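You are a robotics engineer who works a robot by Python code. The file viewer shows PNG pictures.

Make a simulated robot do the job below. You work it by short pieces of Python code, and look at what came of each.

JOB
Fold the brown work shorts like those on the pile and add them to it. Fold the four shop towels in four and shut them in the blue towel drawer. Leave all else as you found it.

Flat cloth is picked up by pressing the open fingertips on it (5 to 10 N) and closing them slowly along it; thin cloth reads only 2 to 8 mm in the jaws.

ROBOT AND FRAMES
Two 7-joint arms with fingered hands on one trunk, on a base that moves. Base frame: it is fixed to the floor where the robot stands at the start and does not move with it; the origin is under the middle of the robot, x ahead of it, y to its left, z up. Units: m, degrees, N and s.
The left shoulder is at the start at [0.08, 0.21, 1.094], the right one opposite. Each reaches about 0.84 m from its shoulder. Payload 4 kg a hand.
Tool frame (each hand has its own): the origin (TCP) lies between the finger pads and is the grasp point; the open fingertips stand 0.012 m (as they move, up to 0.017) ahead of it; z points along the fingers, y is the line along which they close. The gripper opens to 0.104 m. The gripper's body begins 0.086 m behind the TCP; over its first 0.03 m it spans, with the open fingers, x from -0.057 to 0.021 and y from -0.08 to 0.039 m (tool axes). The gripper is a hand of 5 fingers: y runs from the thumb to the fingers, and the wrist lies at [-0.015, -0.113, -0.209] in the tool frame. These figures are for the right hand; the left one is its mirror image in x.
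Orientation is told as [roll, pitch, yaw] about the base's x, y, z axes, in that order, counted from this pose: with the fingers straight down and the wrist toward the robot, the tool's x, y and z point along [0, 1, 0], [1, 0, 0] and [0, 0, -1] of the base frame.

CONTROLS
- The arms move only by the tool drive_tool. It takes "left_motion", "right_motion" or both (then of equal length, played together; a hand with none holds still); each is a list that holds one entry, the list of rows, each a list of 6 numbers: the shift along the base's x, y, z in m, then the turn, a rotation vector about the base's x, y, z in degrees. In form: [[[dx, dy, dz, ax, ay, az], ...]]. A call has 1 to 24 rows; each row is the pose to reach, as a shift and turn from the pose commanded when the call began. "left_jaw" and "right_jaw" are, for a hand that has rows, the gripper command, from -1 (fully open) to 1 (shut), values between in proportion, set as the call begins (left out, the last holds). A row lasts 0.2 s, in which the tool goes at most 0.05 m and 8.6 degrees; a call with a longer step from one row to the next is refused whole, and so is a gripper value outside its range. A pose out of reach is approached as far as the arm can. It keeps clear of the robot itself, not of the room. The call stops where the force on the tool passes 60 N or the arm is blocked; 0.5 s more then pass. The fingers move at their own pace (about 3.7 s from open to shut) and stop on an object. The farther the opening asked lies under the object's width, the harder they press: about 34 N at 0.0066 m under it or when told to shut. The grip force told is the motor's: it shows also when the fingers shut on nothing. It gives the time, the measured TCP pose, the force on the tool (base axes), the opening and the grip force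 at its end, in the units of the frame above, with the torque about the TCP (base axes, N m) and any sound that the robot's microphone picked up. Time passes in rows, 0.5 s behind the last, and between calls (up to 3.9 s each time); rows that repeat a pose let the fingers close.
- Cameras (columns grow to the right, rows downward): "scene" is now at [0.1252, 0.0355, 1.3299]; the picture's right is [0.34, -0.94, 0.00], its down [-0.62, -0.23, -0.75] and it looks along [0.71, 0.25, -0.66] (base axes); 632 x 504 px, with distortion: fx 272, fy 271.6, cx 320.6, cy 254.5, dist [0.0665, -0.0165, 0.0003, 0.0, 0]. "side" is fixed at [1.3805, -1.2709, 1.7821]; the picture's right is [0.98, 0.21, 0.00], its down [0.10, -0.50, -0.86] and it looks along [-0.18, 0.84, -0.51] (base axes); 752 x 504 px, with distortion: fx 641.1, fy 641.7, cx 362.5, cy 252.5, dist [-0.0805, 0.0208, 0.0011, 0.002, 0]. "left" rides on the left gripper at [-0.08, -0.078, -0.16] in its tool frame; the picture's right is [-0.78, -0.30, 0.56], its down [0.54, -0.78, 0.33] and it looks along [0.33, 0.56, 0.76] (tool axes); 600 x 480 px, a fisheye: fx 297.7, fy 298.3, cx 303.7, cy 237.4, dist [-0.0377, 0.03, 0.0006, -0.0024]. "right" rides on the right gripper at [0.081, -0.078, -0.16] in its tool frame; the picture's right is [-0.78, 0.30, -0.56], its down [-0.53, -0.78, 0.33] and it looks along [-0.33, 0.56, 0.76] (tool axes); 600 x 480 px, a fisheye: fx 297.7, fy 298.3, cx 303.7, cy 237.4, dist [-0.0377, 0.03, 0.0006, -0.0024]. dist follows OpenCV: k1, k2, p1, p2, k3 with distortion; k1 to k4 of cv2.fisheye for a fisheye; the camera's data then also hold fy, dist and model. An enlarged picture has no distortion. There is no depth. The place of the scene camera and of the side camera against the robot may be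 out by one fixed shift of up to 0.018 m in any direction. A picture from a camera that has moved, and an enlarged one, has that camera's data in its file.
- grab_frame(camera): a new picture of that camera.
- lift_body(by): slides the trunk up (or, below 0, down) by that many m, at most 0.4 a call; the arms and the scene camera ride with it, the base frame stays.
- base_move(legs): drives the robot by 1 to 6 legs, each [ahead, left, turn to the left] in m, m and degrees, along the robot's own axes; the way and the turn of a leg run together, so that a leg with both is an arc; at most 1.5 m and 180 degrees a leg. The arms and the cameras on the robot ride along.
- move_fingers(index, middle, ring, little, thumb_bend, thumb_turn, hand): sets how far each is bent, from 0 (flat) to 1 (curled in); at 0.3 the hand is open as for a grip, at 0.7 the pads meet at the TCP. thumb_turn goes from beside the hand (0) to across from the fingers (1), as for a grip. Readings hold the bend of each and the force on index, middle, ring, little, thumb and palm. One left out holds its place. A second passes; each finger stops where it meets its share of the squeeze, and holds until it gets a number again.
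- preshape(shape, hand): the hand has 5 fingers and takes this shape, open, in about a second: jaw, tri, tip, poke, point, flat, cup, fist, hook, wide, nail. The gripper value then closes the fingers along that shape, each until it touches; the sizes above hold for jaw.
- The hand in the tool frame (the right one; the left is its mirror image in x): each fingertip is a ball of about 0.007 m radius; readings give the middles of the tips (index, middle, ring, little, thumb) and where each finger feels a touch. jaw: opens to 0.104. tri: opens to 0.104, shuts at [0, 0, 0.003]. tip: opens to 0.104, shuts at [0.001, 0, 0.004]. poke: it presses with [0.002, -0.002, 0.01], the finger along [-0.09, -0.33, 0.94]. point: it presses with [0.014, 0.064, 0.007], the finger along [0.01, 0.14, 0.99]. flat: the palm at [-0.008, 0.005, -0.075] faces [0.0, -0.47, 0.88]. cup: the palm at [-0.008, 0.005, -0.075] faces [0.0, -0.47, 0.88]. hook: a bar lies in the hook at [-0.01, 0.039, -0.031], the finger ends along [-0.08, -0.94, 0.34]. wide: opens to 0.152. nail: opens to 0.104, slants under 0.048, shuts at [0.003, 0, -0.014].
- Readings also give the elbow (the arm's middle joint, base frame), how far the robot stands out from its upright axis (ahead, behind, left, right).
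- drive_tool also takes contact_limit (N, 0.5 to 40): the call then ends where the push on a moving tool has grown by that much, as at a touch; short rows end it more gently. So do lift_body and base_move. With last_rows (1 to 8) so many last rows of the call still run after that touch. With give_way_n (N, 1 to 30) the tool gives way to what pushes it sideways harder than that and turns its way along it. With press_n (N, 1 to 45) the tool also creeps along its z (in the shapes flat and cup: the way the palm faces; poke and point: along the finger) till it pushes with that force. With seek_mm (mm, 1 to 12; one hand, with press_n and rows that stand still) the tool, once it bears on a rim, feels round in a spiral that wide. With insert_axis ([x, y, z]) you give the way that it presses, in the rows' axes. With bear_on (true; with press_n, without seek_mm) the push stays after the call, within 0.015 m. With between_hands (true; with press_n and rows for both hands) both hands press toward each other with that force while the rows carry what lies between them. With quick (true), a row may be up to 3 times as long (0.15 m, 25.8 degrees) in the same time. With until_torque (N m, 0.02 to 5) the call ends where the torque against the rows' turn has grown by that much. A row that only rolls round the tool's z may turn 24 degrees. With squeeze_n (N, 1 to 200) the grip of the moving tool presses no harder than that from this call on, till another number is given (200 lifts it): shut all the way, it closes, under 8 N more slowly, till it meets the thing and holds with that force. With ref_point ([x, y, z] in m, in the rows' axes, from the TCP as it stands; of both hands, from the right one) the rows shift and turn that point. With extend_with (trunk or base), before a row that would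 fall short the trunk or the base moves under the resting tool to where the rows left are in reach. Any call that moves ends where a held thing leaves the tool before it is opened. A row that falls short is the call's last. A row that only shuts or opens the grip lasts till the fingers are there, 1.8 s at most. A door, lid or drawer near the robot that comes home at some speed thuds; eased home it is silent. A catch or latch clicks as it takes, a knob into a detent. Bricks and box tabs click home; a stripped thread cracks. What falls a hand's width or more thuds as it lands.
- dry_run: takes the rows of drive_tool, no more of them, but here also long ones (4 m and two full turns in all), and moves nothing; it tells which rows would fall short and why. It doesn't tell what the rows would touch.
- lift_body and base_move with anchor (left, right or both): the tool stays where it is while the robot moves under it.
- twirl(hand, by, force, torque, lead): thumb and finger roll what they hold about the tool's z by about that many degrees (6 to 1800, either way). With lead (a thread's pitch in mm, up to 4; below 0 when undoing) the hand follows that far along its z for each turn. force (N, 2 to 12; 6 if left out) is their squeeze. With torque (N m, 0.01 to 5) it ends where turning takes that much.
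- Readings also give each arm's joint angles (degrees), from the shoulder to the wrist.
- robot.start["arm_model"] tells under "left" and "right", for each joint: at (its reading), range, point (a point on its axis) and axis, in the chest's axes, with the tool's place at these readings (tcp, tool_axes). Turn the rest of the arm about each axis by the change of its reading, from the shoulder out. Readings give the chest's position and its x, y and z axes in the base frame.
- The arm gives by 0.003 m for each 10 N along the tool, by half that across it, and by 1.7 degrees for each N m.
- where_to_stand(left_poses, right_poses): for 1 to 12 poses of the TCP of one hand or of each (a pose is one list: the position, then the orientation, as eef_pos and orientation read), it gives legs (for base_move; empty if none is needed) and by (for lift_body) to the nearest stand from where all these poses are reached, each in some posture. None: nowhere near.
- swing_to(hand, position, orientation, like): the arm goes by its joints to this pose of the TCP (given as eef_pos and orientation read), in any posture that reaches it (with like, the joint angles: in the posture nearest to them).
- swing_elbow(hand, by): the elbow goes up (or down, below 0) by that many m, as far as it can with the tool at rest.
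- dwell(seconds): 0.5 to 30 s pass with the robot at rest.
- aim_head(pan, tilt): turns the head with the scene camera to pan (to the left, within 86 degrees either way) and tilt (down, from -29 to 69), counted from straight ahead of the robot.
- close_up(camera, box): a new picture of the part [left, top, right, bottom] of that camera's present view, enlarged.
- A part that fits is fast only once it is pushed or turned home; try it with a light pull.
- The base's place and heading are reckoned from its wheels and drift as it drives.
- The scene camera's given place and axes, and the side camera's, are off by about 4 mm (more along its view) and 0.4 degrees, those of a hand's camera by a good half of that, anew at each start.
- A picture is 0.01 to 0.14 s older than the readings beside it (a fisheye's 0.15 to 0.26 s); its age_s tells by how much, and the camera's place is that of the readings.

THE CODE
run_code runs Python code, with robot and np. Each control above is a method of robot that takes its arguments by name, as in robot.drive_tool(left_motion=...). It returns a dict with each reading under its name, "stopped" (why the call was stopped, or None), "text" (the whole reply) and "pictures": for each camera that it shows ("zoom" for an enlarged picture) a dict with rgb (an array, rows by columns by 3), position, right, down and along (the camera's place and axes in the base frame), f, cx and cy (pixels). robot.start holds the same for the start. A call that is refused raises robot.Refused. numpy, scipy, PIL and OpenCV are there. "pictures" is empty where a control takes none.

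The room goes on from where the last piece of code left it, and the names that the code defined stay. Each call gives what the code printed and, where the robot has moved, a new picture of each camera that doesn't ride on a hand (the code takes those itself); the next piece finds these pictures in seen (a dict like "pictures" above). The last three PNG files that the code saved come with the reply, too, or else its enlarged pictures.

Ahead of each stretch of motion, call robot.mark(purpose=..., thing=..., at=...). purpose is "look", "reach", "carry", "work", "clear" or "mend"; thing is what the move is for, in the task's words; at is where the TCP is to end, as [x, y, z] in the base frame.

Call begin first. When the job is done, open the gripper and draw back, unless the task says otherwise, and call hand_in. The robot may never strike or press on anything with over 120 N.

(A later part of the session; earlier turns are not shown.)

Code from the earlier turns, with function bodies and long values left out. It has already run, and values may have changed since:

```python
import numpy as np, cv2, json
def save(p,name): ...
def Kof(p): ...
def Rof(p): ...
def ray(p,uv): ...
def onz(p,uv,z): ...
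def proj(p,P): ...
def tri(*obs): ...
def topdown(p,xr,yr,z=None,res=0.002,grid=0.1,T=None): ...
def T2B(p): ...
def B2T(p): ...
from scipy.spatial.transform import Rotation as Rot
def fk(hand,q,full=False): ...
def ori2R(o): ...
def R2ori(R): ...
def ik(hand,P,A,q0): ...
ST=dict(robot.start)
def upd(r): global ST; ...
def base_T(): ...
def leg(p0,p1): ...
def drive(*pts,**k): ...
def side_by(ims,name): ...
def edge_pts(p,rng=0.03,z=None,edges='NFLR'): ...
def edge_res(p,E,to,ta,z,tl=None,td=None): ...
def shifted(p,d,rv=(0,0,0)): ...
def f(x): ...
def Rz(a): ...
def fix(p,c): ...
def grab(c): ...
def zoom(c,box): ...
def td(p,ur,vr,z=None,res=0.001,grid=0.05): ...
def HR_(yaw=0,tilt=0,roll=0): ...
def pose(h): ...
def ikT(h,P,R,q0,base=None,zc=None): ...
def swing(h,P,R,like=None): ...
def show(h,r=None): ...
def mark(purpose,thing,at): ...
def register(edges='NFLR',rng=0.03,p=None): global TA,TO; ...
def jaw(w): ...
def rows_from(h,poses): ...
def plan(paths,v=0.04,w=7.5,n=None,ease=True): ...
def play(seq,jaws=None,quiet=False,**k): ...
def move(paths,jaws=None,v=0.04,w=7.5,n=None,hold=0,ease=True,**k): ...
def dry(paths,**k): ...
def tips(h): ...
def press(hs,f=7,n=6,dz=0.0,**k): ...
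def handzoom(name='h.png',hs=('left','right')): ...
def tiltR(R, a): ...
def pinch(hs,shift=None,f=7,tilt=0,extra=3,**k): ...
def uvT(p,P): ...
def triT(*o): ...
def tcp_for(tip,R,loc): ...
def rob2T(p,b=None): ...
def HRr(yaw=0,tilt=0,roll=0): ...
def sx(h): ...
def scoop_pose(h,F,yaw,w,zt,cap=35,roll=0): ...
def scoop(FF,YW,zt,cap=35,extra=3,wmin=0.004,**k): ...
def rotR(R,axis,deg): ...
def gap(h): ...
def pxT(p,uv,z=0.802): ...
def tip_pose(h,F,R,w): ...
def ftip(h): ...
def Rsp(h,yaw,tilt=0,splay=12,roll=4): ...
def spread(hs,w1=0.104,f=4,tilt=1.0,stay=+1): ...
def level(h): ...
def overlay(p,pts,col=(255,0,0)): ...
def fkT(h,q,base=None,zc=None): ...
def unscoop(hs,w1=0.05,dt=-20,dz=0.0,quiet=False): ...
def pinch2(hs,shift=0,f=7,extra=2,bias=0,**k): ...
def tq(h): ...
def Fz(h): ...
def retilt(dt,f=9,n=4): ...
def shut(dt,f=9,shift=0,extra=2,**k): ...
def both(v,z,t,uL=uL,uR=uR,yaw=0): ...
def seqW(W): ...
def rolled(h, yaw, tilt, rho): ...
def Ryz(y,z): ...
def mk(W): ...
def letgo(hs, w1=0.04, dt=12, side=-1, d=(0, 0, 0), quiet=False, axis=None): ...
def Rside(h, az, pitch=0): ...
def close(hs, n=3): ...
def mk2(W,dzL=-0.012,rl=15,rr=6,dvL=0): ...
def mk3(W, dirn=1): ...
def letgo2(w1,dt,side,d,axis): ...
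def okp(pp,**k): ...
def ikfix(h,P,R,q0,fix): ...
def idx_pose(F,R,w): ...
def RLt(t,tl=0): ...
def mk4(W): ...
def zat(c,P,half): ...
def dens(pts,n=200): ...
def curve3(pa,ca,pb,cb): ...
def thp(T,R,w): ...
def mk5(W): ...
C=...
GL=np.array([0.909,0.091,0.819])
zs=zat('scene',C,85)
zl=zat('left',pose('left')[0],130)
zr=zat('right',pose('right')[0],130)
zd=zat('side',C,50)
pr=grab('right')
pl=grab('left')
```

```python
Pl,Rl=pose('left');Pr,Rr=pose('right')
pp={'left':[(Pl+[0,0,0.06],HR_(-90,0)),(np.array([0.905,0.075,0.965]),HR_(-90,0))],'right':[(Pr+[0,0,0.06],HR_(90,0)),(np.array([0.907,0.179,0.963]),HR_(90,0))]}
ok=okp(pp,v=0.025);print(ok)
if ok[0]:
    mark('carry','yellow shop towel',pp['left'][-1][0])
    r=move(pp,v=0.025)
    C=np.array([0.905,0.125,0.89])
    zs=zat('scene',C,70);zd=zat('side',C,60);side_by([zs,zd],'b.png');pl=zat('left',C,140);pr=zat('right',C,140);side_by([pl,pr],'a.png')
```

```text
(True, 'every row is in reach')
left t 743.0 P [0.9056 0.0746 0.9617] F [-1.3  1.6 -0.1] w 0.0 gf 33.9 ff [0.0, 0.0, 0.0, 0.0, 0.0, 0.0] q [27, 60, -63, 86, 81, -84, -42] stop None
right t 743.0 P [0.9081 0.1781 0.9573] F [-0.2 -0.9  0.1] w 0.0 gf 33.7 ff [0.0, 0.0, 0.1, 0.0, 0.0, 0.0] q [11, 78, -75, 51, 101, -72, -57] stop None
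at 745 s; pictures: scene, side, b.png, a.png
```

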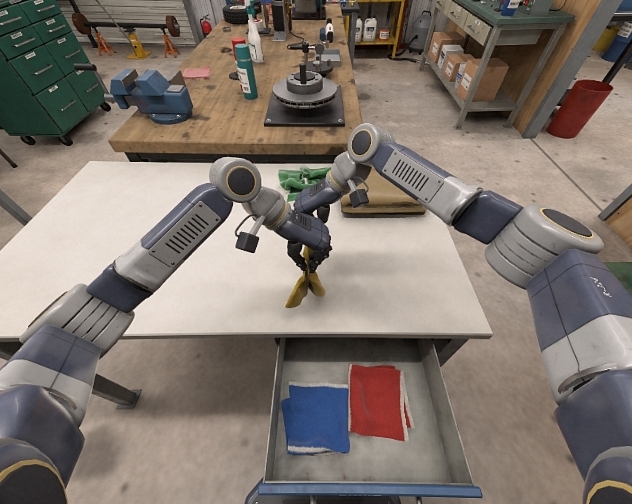

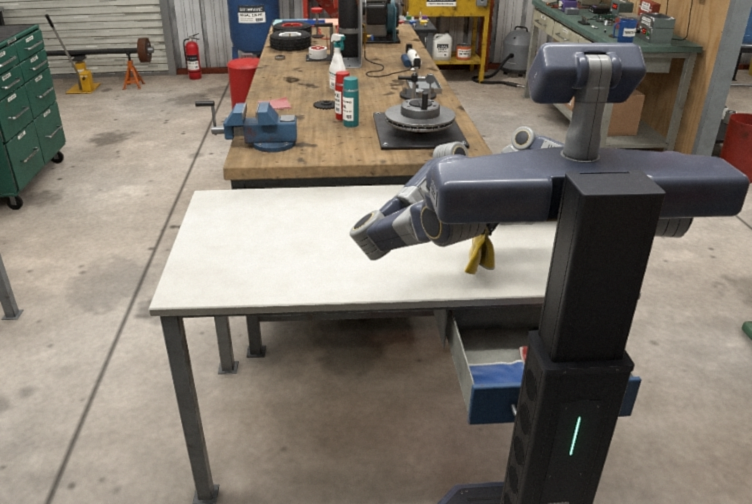

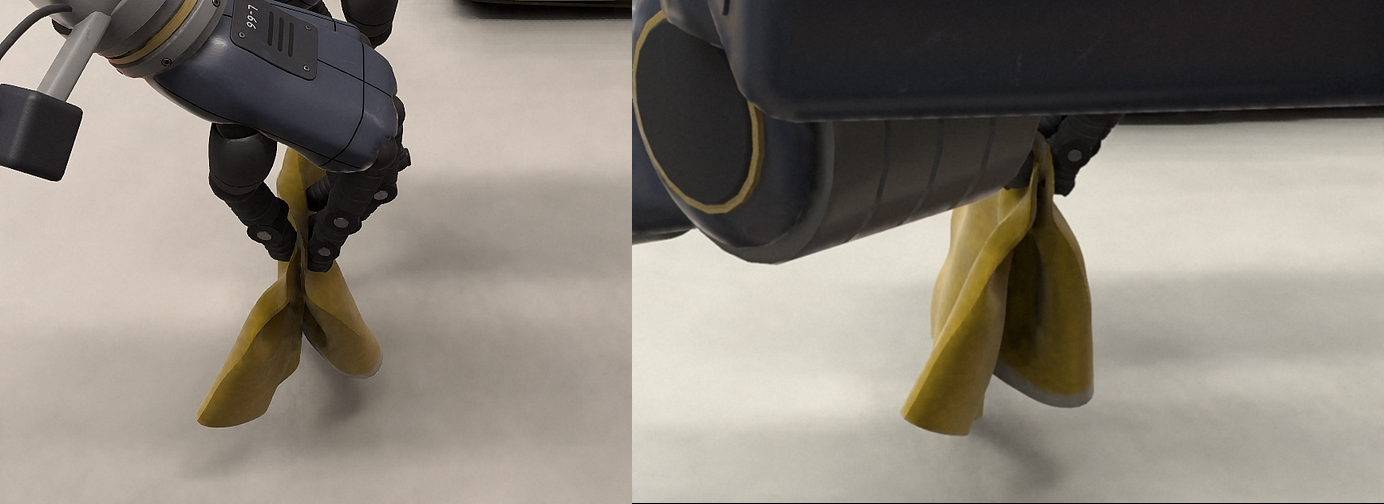

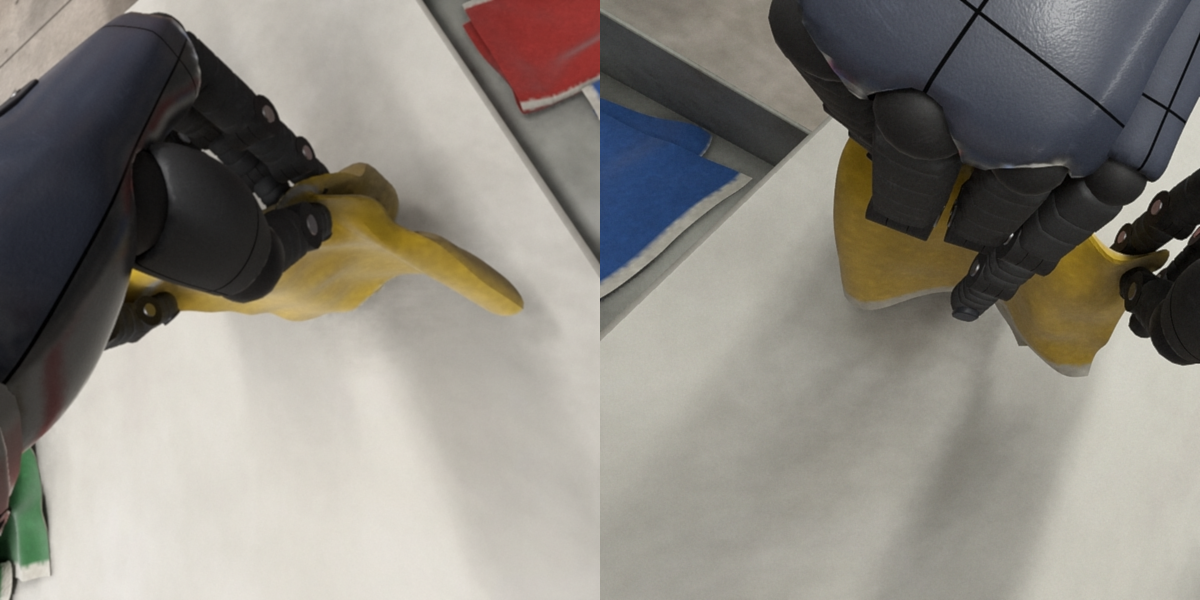

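```python
mark('carry','yellow shop towel',(0.837,-0.083,0.96))
r=drive((0.86,-0.555,90));register()
for h in ('left','right'): show(h);print(np.round(tips(h)[[0,1,4]]-pose(h)[0],4))
p=zoom('scene',[230,230,470,420]);td(p,(0.78,1.25),(-0.30,0.02),z=0.642,res=0.0007).save('a.png')
```

```text
base [[-0.159, 0.068, 0.001]] [ 0.8613 -0.5569 89.9995] None
reg [-0.0054 -0.0019] -0.12630999302729898 {'N': 26, 'F': 16, 'L': 33, 'R': 13} 0.0006151799239256239
reg [-0.0001  0.0002] -0.010461716958021595 {'N': 27, 'F': 14, 'L': 34, 'R': 11} 0.0005889756071516261
left t 746.6 P [ 0.8409 -0.0843  0.961 ] F [ 0.1  1.9 -0.8] w 0.0 gf 33.8 ff [0.0, 0.0, 0.0, 0.0, 0.0, 0.1] q [27, 60, -63, 85, 81, -84, -43] stop None
[[-0.0005 -0.0054 -0.0029]
 [-0.0006  0.012  -0.0038]
 [-0.0158  0.0009 -0.0019]]
right t 746.6 P [0.844  0.0191 0.9569] F [ 0.8  0.5 -0.9] w 0.0 gf 34.1 ff [0.0, 0.1, 0.1, 0.1, 0.1, 0.1] q [12, 78, -75, 51, 101, -72, -56] stop None
[[-0.0151 -0.0089 -0.0065]
 [ 0.0073  0.0102  0.0018]
 [-0.0069 -0.0005  0.0029]]
at 747 s; pictures: scene, side, a.png
```

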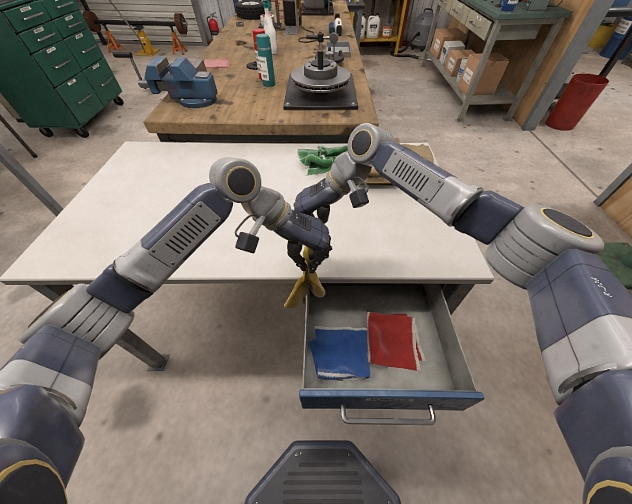

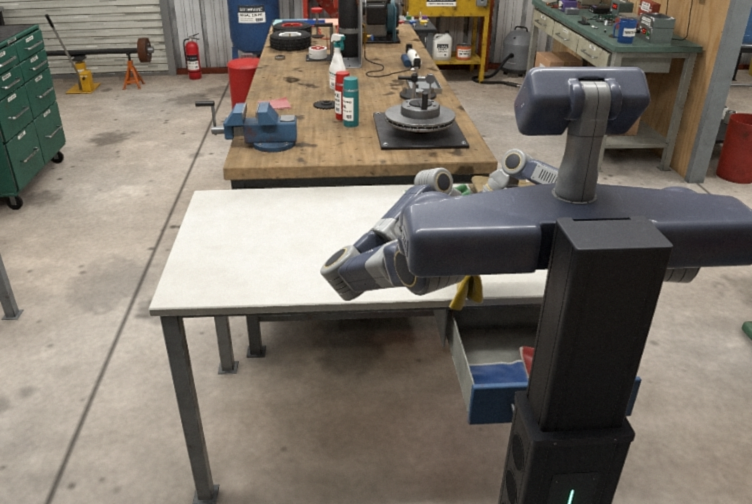

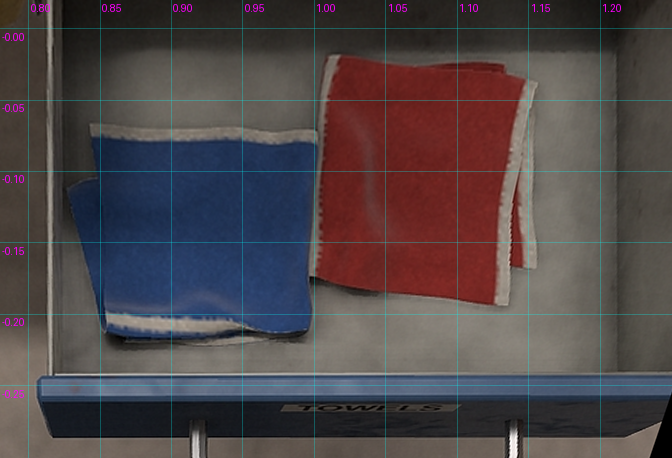

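```python
vN_,vF_=-0.195,-0.087
Wa=[(0.825,0.95,-2,0.003,0,6,0.04),(0.785,0.885,-4,0.003,0,8,0.005),(0.768,0.807,-10,0.003,0,12,0)]
Wb=[(0.825,0.797,-14,0.003,0,14,0),(0.872,0.775,-16,0.003,0,16,0),(0.912,0.730,-18,0.003,0,18,0),(0.947,0.688,-20,0.003,0,20,0),(0.968,0.663,-20,0.003,0,20,0)]
pp=mk3(Wa+Wb);ok=okp(pp,v=0.025);print(ok)
if ok[0]:
    mark('carry','yellow shop towel',pp['left'][-1][0])
    r=move(pp,v=0.025)
    C=np.array([0.92,-0.14,0.66])
    zs=zat('scene',C,60);zd=zat('side',C,60);side_by([zs,zd],'b.png');pl=grab('left');pr=grab('right');side_by([pl,pr],'a.png')
```

```text
(True, 'every row is in reach')
left t 751.9 P [ 0.9679 -0.1946  0.6632] F [0.5 3.5 2.2] w 0.0 gf 34.5 ff [0.1, 0.0, 0.0, 0.0, 0.0, 0.0] q [-8, 40, -77, 56, 50, -56, -28] stop None
right t 751.9 P [ 0.9725 -0.0875  0.6626] F [-1.6 -3.2  0. ] w 0.0 gf 33.9 ff [0.0, 0.0, 0.0, 0.0, 0.1, 0.0] q [32, 40, -74, 32, 112, -68, -117] stop None
at 752 s; pictures: scene, side, b.png, a.png
```

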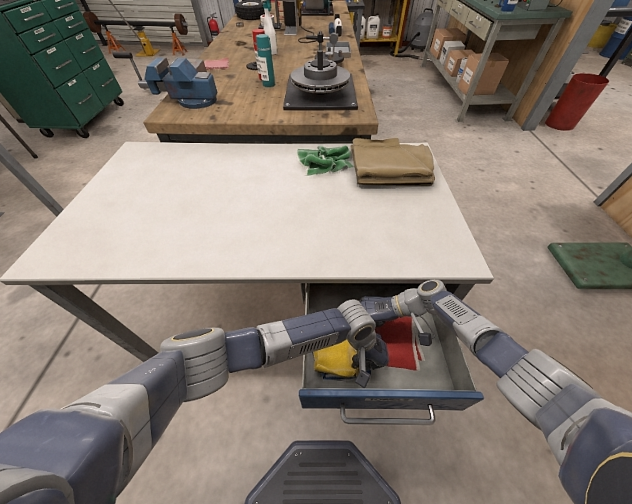

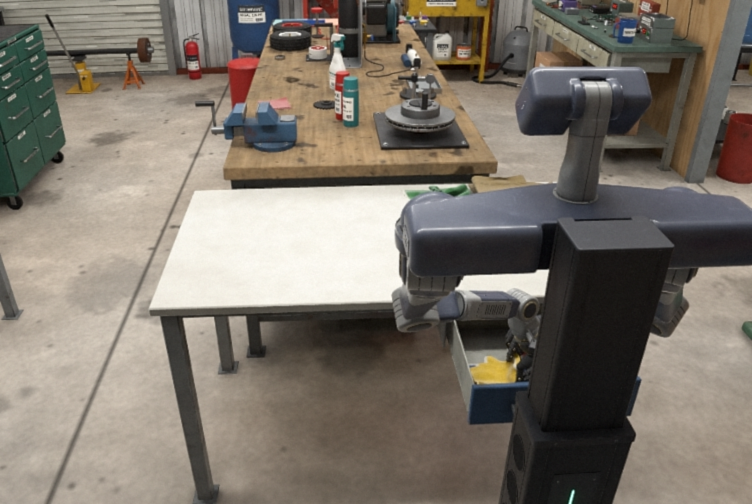

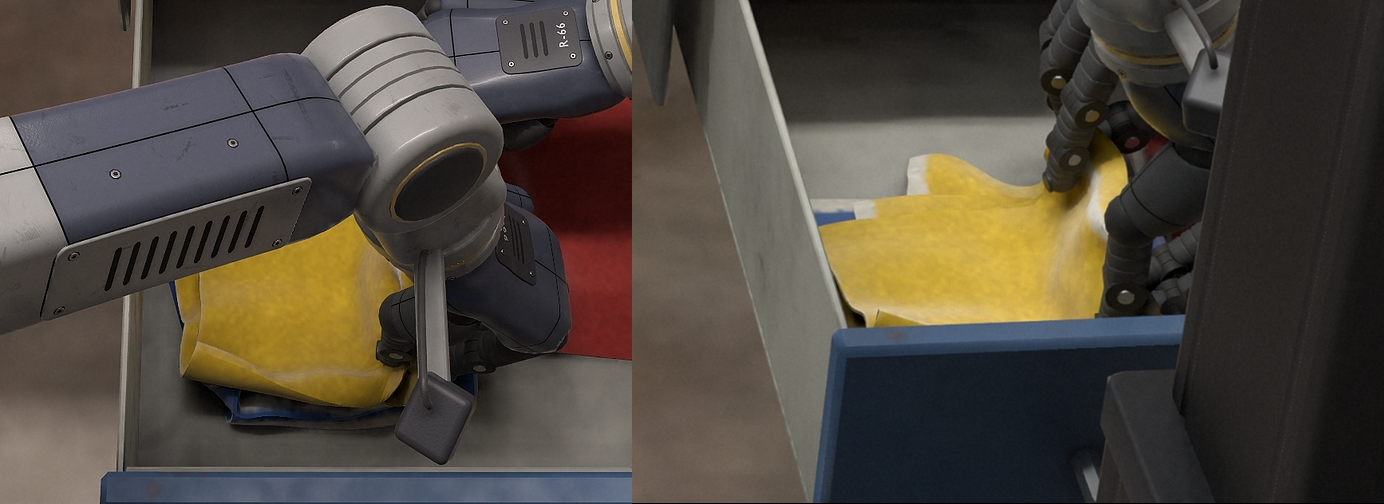

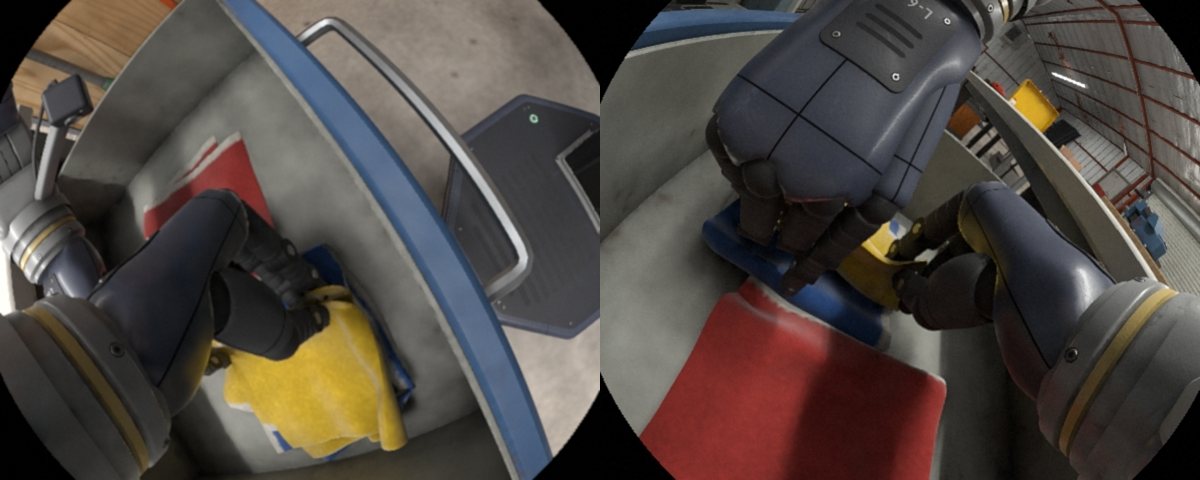

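```python
C=np.array([0.89,-0.13,0.655])
zl=zat('left',C,115);zd=zat('side',C,35);save(zl,'a.png');save(zd,'b.png')
td(zl,(0.80,1.02),(-0.25,-0.02),z=0.652,res=0.0004).save('c.png')
```

```text
at 752 s; pictures: a.png, b.png, c.png
```

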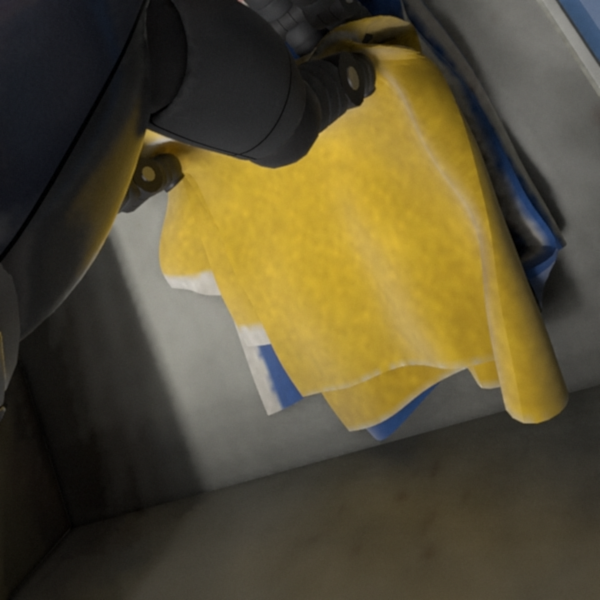

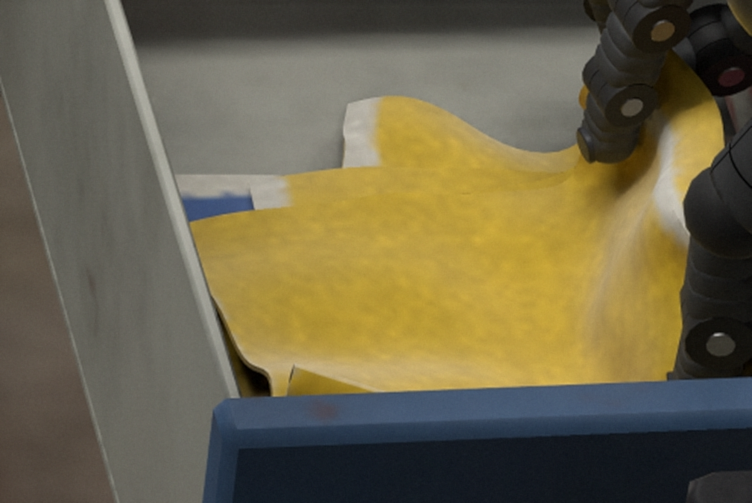

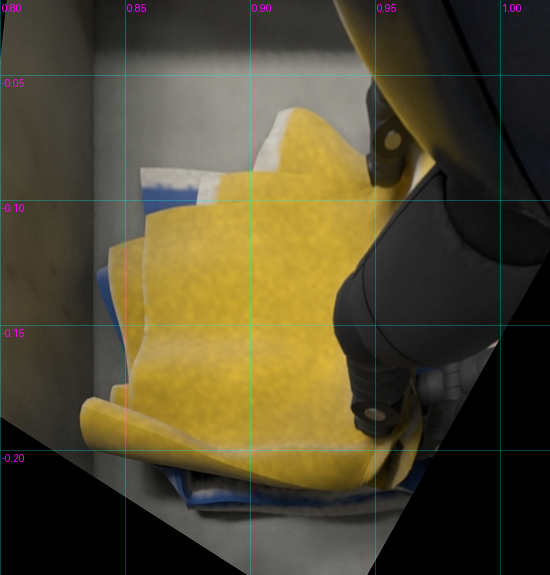

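```python
seq=letgo2({'left':0.042,'right':0.042},{'left':22,'right':22},{'left':-1,'right':1},{'left':(0.010,0,0.008),'right':(0.012,0,0.008)},(0,-1,0))
r_=robot.dry_run(**{h+'_motion':[rows_from(h,seq[h])] for h in seq});print(r_['text'][:200])
mark('clear','yellow shop towel',seq['left'][-1][0])
r=play(seq,{'left':0.042,'right':0.042})
C=np.array([0.93,-0.13,0.655])
zl=zat('left',C,150);zr=zat('right',C,150);zd=zat('side',C,45);side_by([zl,zr],'a.png');save(zd,'b.png')
print(tips('left')[[0,4]],tips('right')[[0,4]])
```

```text
every row is in reach
left fingertips at the last pose, as now bent (base frame): [[1.557, 0.018, 0.672], [1.551, 0.035, 0.671], [1.547, 0.051, 0.675], [1.579, 0.077, 0.688], [1.54, 0.021, 0.673]]
rig
left t 753.9 P [ 0.9989 -0.1957  0.675 ] F [-0.3  0.7 -0.8] w 0.0429 gf 0.0 ff [0.1, 0.0, 0.0, 0.1, 0.0, 0.0] q [4, 31, -73, 61, 61, -43, -50] stop None
right t 753.9 P [ 1.0038 -0.0875  0.6747] F [-0.4  0.1 -0.8] w 0.0434 gf 0.0 ff [0.0, 0.0, 0.1, 0.1, 0.1, 0.1] q [40, 45, -90, 54, 91, -57, -87] stop None
[[ 1.0269 -0.2014  0.6719]
 [ 0.9704 -0.1954  0.6714]] [[ 0.9764 -0.0934  0.6698]
 [ 1.0337 -0.0882  0.6731]]
at 754 s; pictures: scene, side, a.png, b.png
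```

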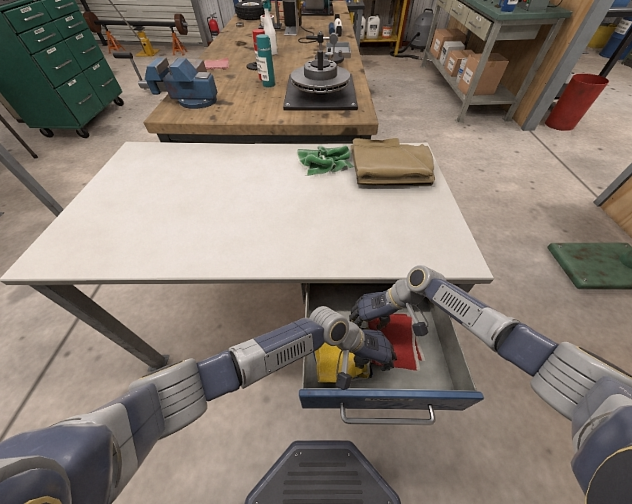

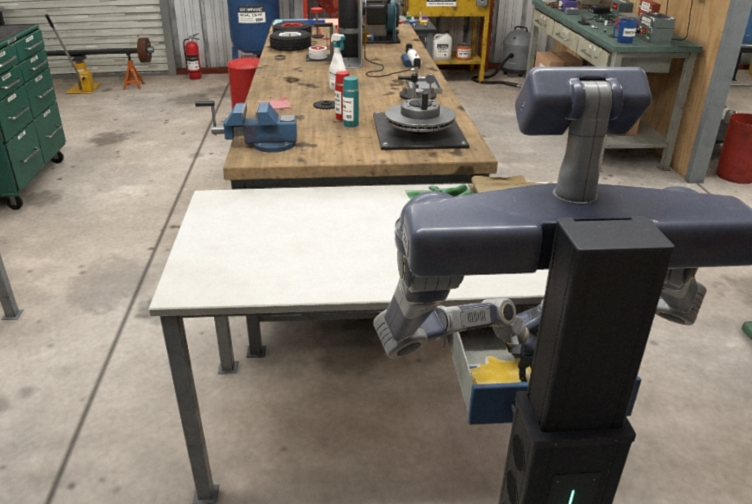

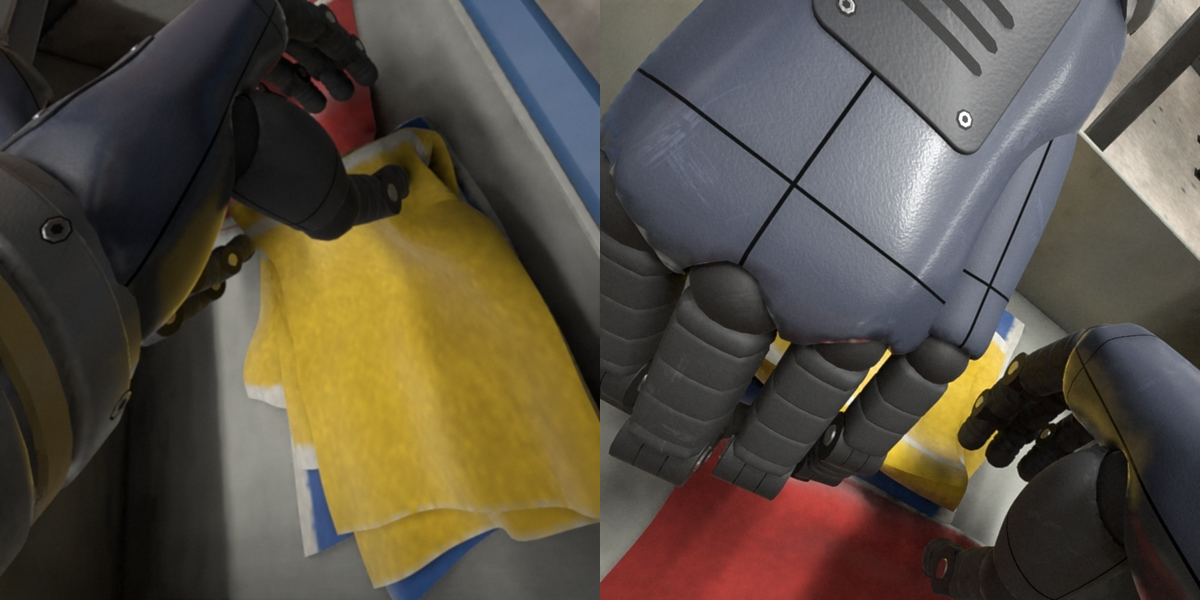

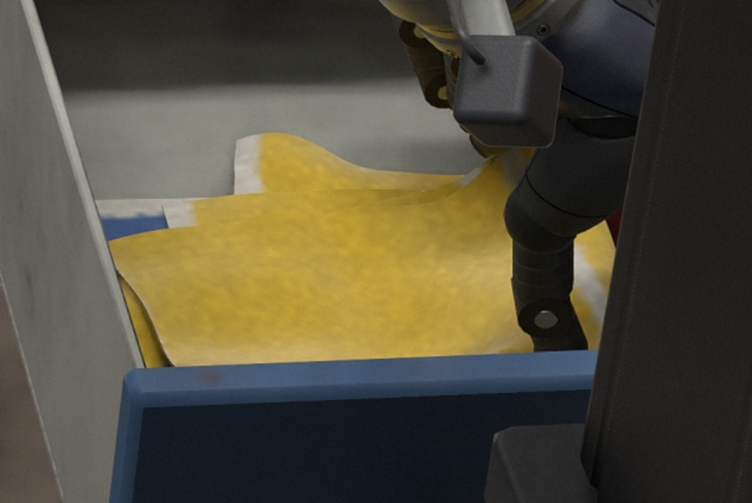

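```python
pp={'left':[((0.99,-0.20,0.74),HR_(-88,0)),((0.90,-0.20,0.85),HR_(-60,0)),((0.76,-0.16,0.94),HR_(-15,5))]}
ok=okp(pp,v=0.04);print(ok)
if ok[0]:
    mark('clear','yellow shop towel',pp['left'][-1][0])
    r=move(pp,{'left':0.06},v=0.04)
    zs=zat('scene',C,55);zd=zat('side',C,45);side_by([zs,zd],'b.png');td(zs,(0.80,1.06),(-0.26,-0.01),z=0.654,res=0.0004).save('a.png');save(zat('right',C,160),'c.png')
```

```text
(True, 'every row is in reach')
left t 756.9 P [ 0.7601 -0.1597  0.9403] F [-1.8  0.5 -0.3] w 0.0585 gf 0.0 ff [0.0, 0.0, 0.0, 0.0, 0.0, 0.1] q [52, 14, -73, 131, 6, -93, 13] stop None
at 757 s; pictures: scene, side, b.png, a.png, c.png
```

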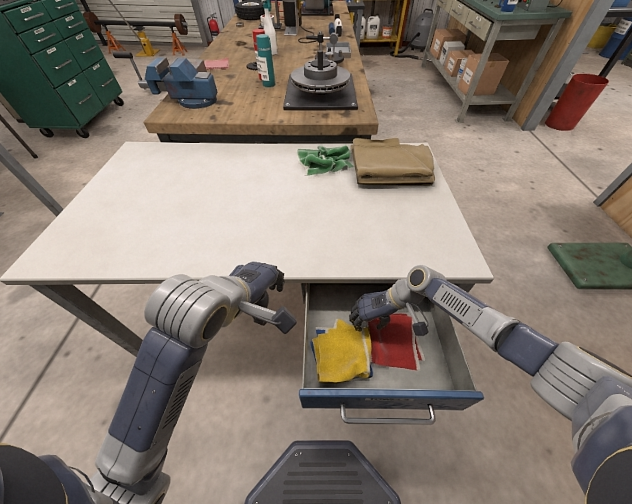

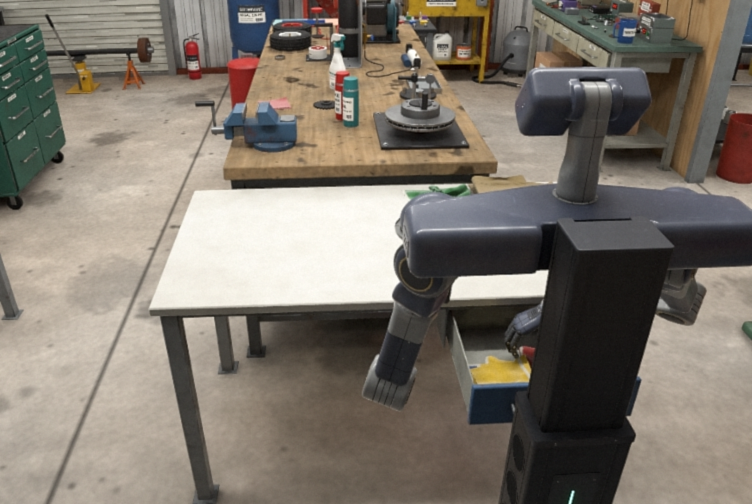

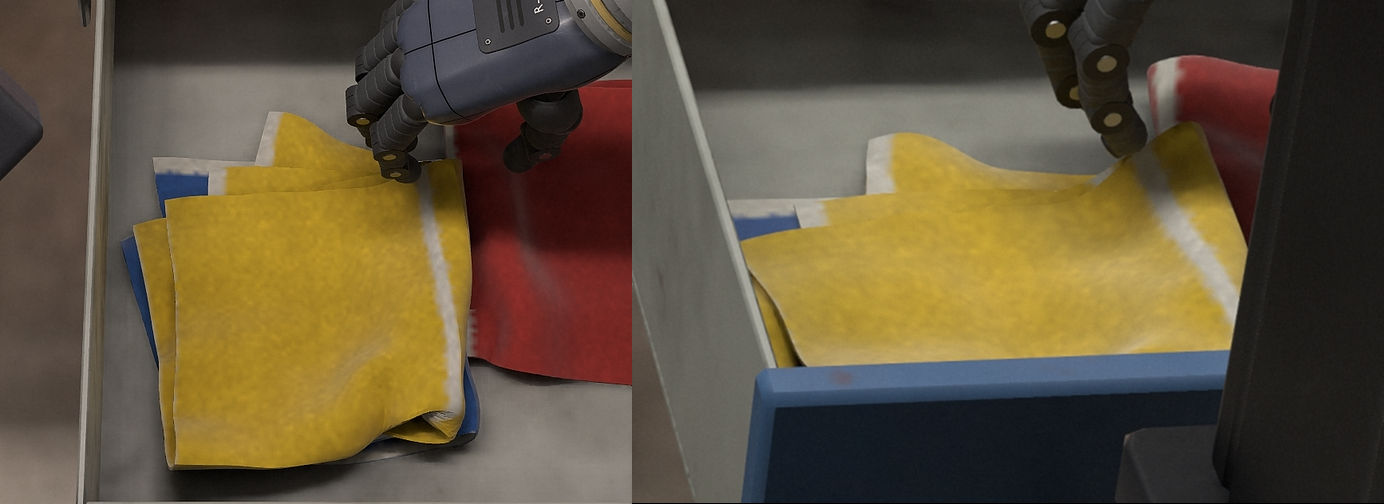

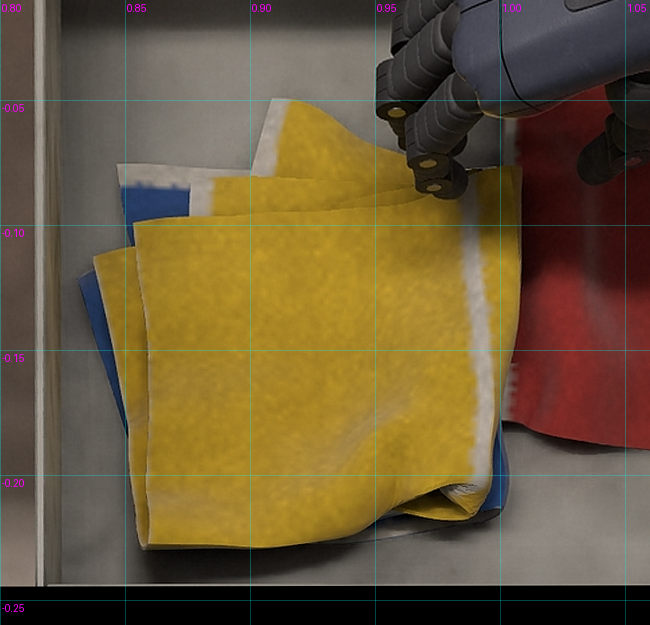

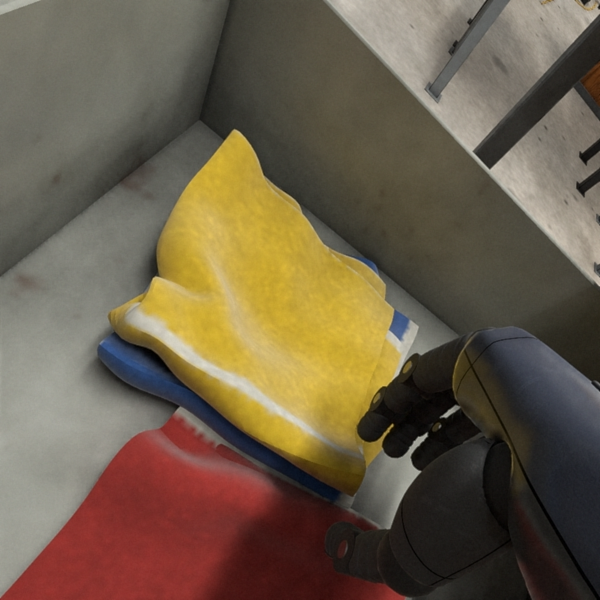

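```python
print('corner',triT((zs,(270,111)),(zd,(237,139))))
print('hem end',triT((zs,(256,163)),(zd,(235,193))))
print('hump',triT((zs,(290,114)),(zd,(275,133))))
print('third',triT((zs,(209,168)),(zd,(163,205))))
print('blue',triT((zs,(153,157)),(zd,(97,200))))
zr=zat('right',C,160)
print('near-left crease corner',triT((zs,(172,468)),(zr,(235,129))))
print('ridge near',triT((zs,(425,412)),(zr,(157,277))))
print('ridge far',triT((zs,(459,160)),(zd,(560,124))))
print(B2T(np.array(ST['left_elbow'])),B2T(np.array(ST['right_elbow'])))
```

```text
corner (array([ 0.91  , -0.0327,  0.6222]), array([0.0012, 0.0012]))
hem end (array([ 0.9012, -0.066 ,  0.6274]), array([0.0011, 0.0011]))
hump (array([ 0.9209, -0.0379,  0.6288]), array([0.0009, 0.0009]))
third (array([ 0.8762, -0.0684,  0.6257]), array([0.0006, 0.0006]))
blue (array([ 0.8498, -0.0665,  0.63  ]), array([0.0039, 0.0039]))
near-left crease corner (array([ 0.8584, -0.2323,  0.6643]), array([0.0006, 0.0006]))
ridge near (array([ 0.9741, -0.2091,  0.6744]), array([0.0011, 0.0011]))
ridge far (array([ 1.0035, -0.0805,  0.6636]), array([0.0025, 0.0025]))
[ 0.5939 -0.4534  0.919 ] [ 1.2298 -0.3264  1.002 ]
at 757 s; pictures: 1166_zoom.png
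```

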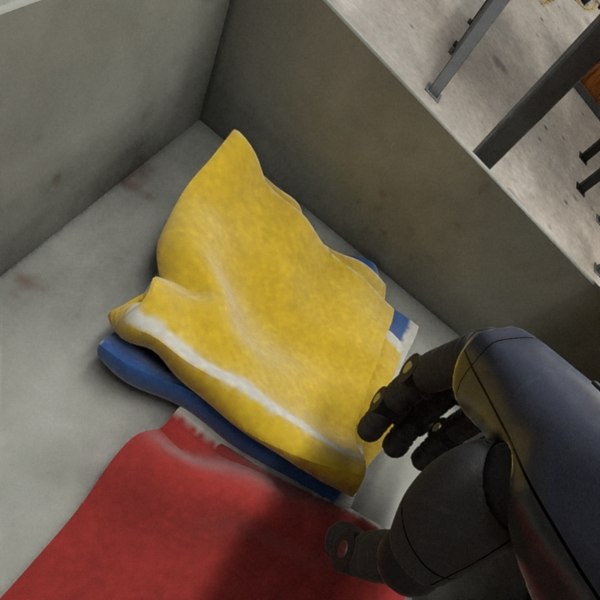

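```python
Rr=Rot.from_rotvec([np.radians(22),0,0]).as_matrix()@HR_(90,-16)
off=np.array(ST['right_fingertips'][0])
def ip(F): return np.array(F)-Rr@off,Rr
pp={'right':[ip((0.94,-0.065,0.675)),ip((0.923,-0.055,0.655)),ip((0.922,-0.053,0.642))]}
P=pp['right'][-1][0];print(P,np.array(ST['right_fingertips'])@Rr.T+P)
print([np.round(P+Rr@[x,y,z],3).tolist() for x,y,z in [(-0.058,0.04,-0.06),(-0.058,0.03,-0.1),(-0.058,0,-0.13)]])
ok=okp(pp,v=0.02);print(ok)
if ok[0]:
    mark('mend','yellow shop towel',P)
    r=move(pp,v=0.02)
    r=press(['right'],3.5,n=4,dz=-0.002);print(tips('right')[0])
    zs=zat('scene',C,55);zd=zat('side',C,45);side_by([zs,zd],'b.png')
```

```text
[ 0.9474 -0.0519  0.6549] [[ 0.922  -0.053   0.642 ]
 [ 0.922  -0.0374  0.6485]
 [ 0.9199 -0.0241  0.6575]
 [ 0.9142 -0.0123  0.6737]
 [ 0.9767 -0.0546  0.6601]]
[[0.892, -0.016, 0.72], [0.891, -0.031, 0.758], [0.912, -0.045, 0.793]]
(True, 'every row is in reach')
right t 758.8 P [ 0.947  -0.0514  0.6548] F [-1.2  0.3 -1. ] w 0.0434 gf 0.1 ff [0.0, 0.0, 0.0, 0.1, 0.0, 0.1] q [32, 43, -100, 63, 49, -34, -50] stop None
right t 760.1 P [ 0.949  -0.0493  0.6475] F [-2.6  0.3 -0.4] w 0.0434 gf 0.0 ff [0.1, 0.0, 0.0, 0.0, 0.1, 0.0] q [31, 43, -99, 61, 50, -33, -51] stop None
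[ 0.9236 -0.0505  0.6345]
at 760 s; pictures: scene, side, b.png
```

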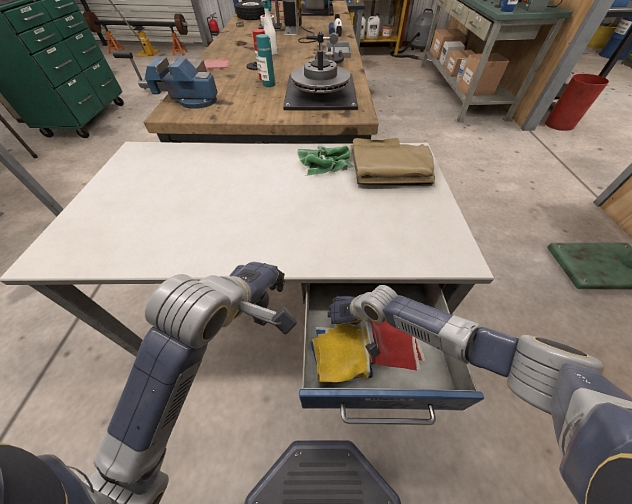

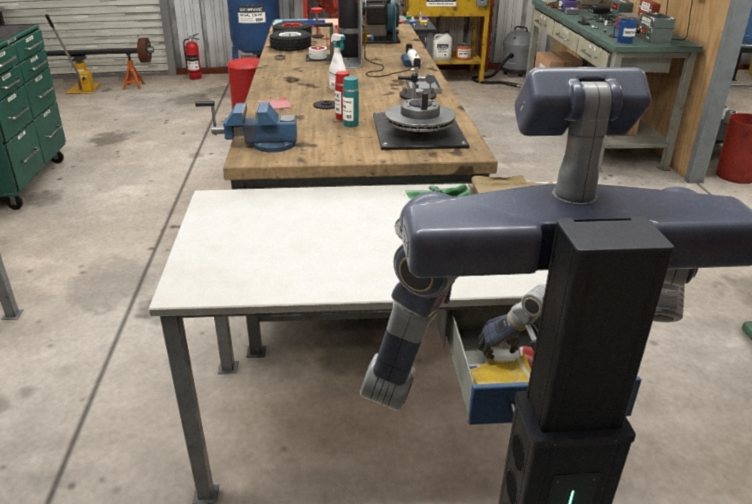

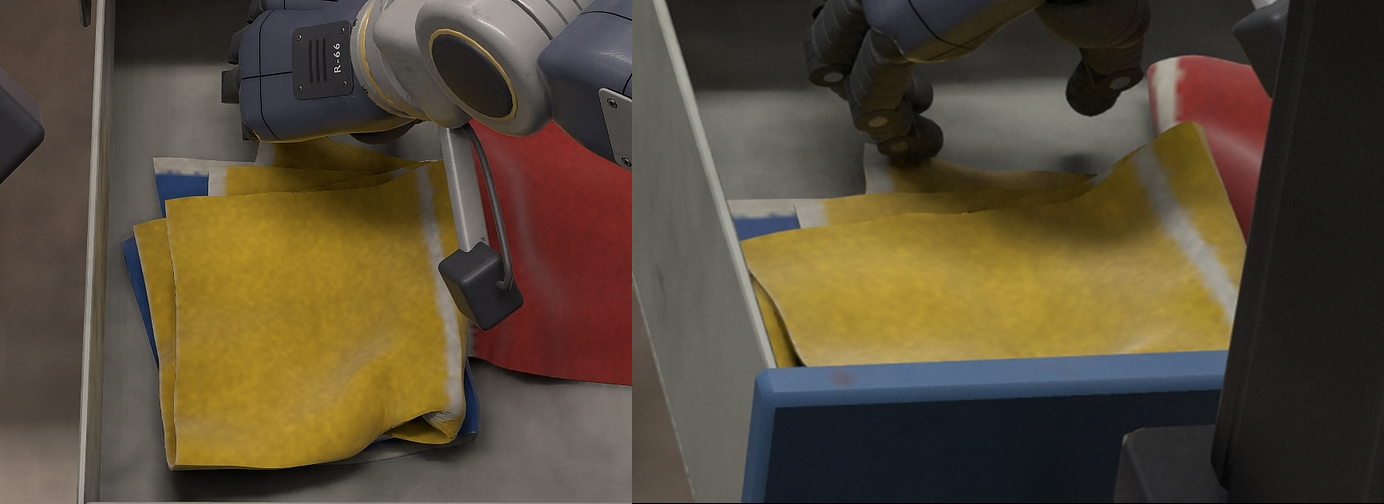

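```python
P,R=pose('right');d=np.array([-0.040,-0.010,0])
seq={'right':[(P+[0,0,-0.002],R)]*3+[(P+[0,0,-0.002]+d*a,R) for a in (0.1,0.25,0.42,0.6,0.78,0.92,1)]}
mark('mend','yellow shop towel',P+d)
r=play(seq,press_n=4);print(tips('right')[0])
zs=zat('scene',C,55);zd=zat('side',C,45);side_by([zs,zd],'b.png')
```

```text
right t 762.6 P [ 0.9119 -0.0544  0.6427] F [ 3.4  0.4 12.1] w 0.0429 gf 0.0 ff [8.0, 0.1, 0.0, 0.0, 0.0, 0.1] q [24, 41, -96, 58, 45, -33, -45] stop None
[ 0.888  -0.0559  0.6309]
at 763 s; pictures: scene, side, b.png
```

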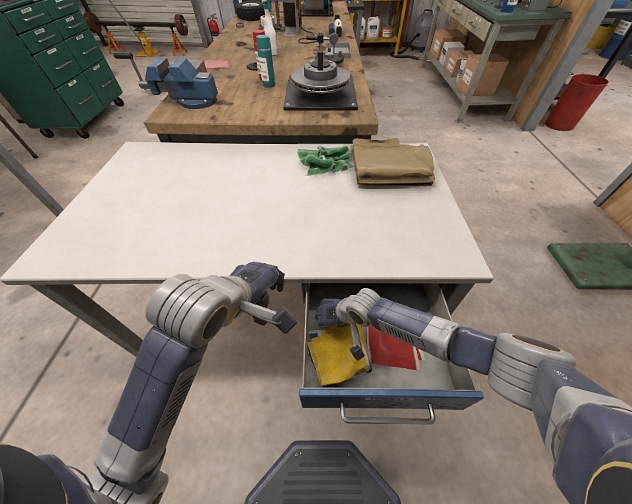

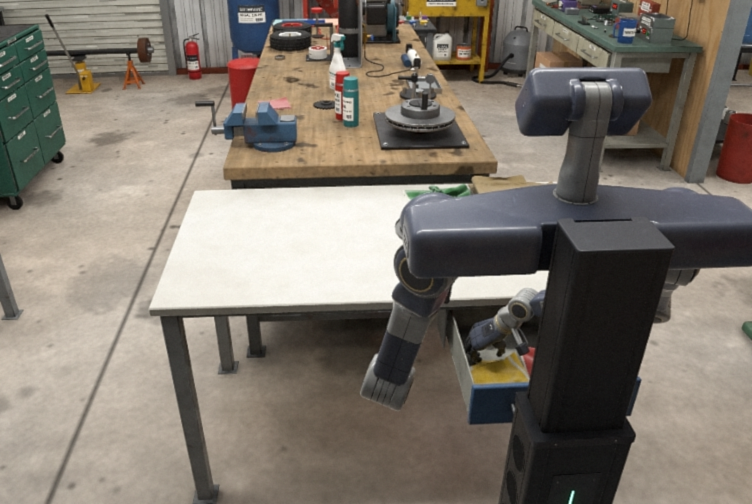

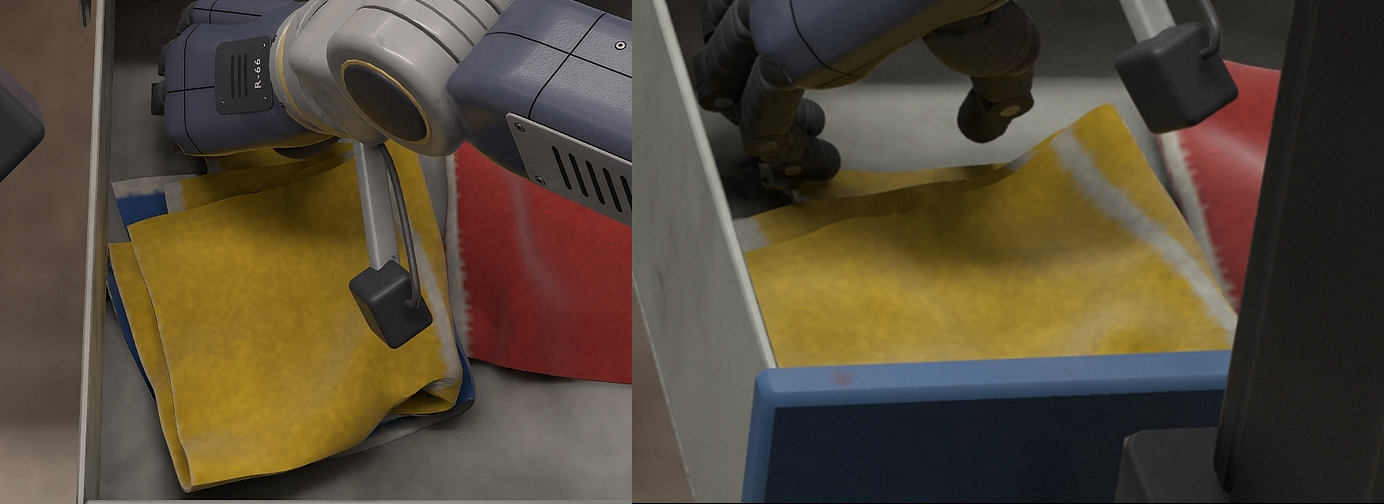

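```python
P,R=pose('right')
pp={'right':[(P+[0.003,-0.012,0.035],R),((0.935,-0.12,0.79),HR_(75,-5)),((0.95,-0.14,0.94),HR_(20,5))]}
ok=okp(pp,v=0.04);print(ok)
if ok[0]:
    mark('clear','yellow shop towel',pp['right'][-1][0])
    r=move(pp,{'right':0.06},v=0.04)
    zs=zat('scene',C,55);zd=zat('side',C,45);side_by([zs,zd],'b.png');pl=grab('left');pr=grab('right');side_by([pl,pr],'a.png')
```

```text
(True, 'every row is in reach')
right t 766.0 P [ 0.9503 -0.1414  0.9355] F [-1.4 -0.1 -0.7] w 0.0595 gf 0.1 ff [0.1, 0.1, 0.0, 0.0, 0.0, 0.0] q [52, 37, -85, 125, 20, -85, 32] stop None
at 766 s; pictures: scene, side, b.png, a.png
```

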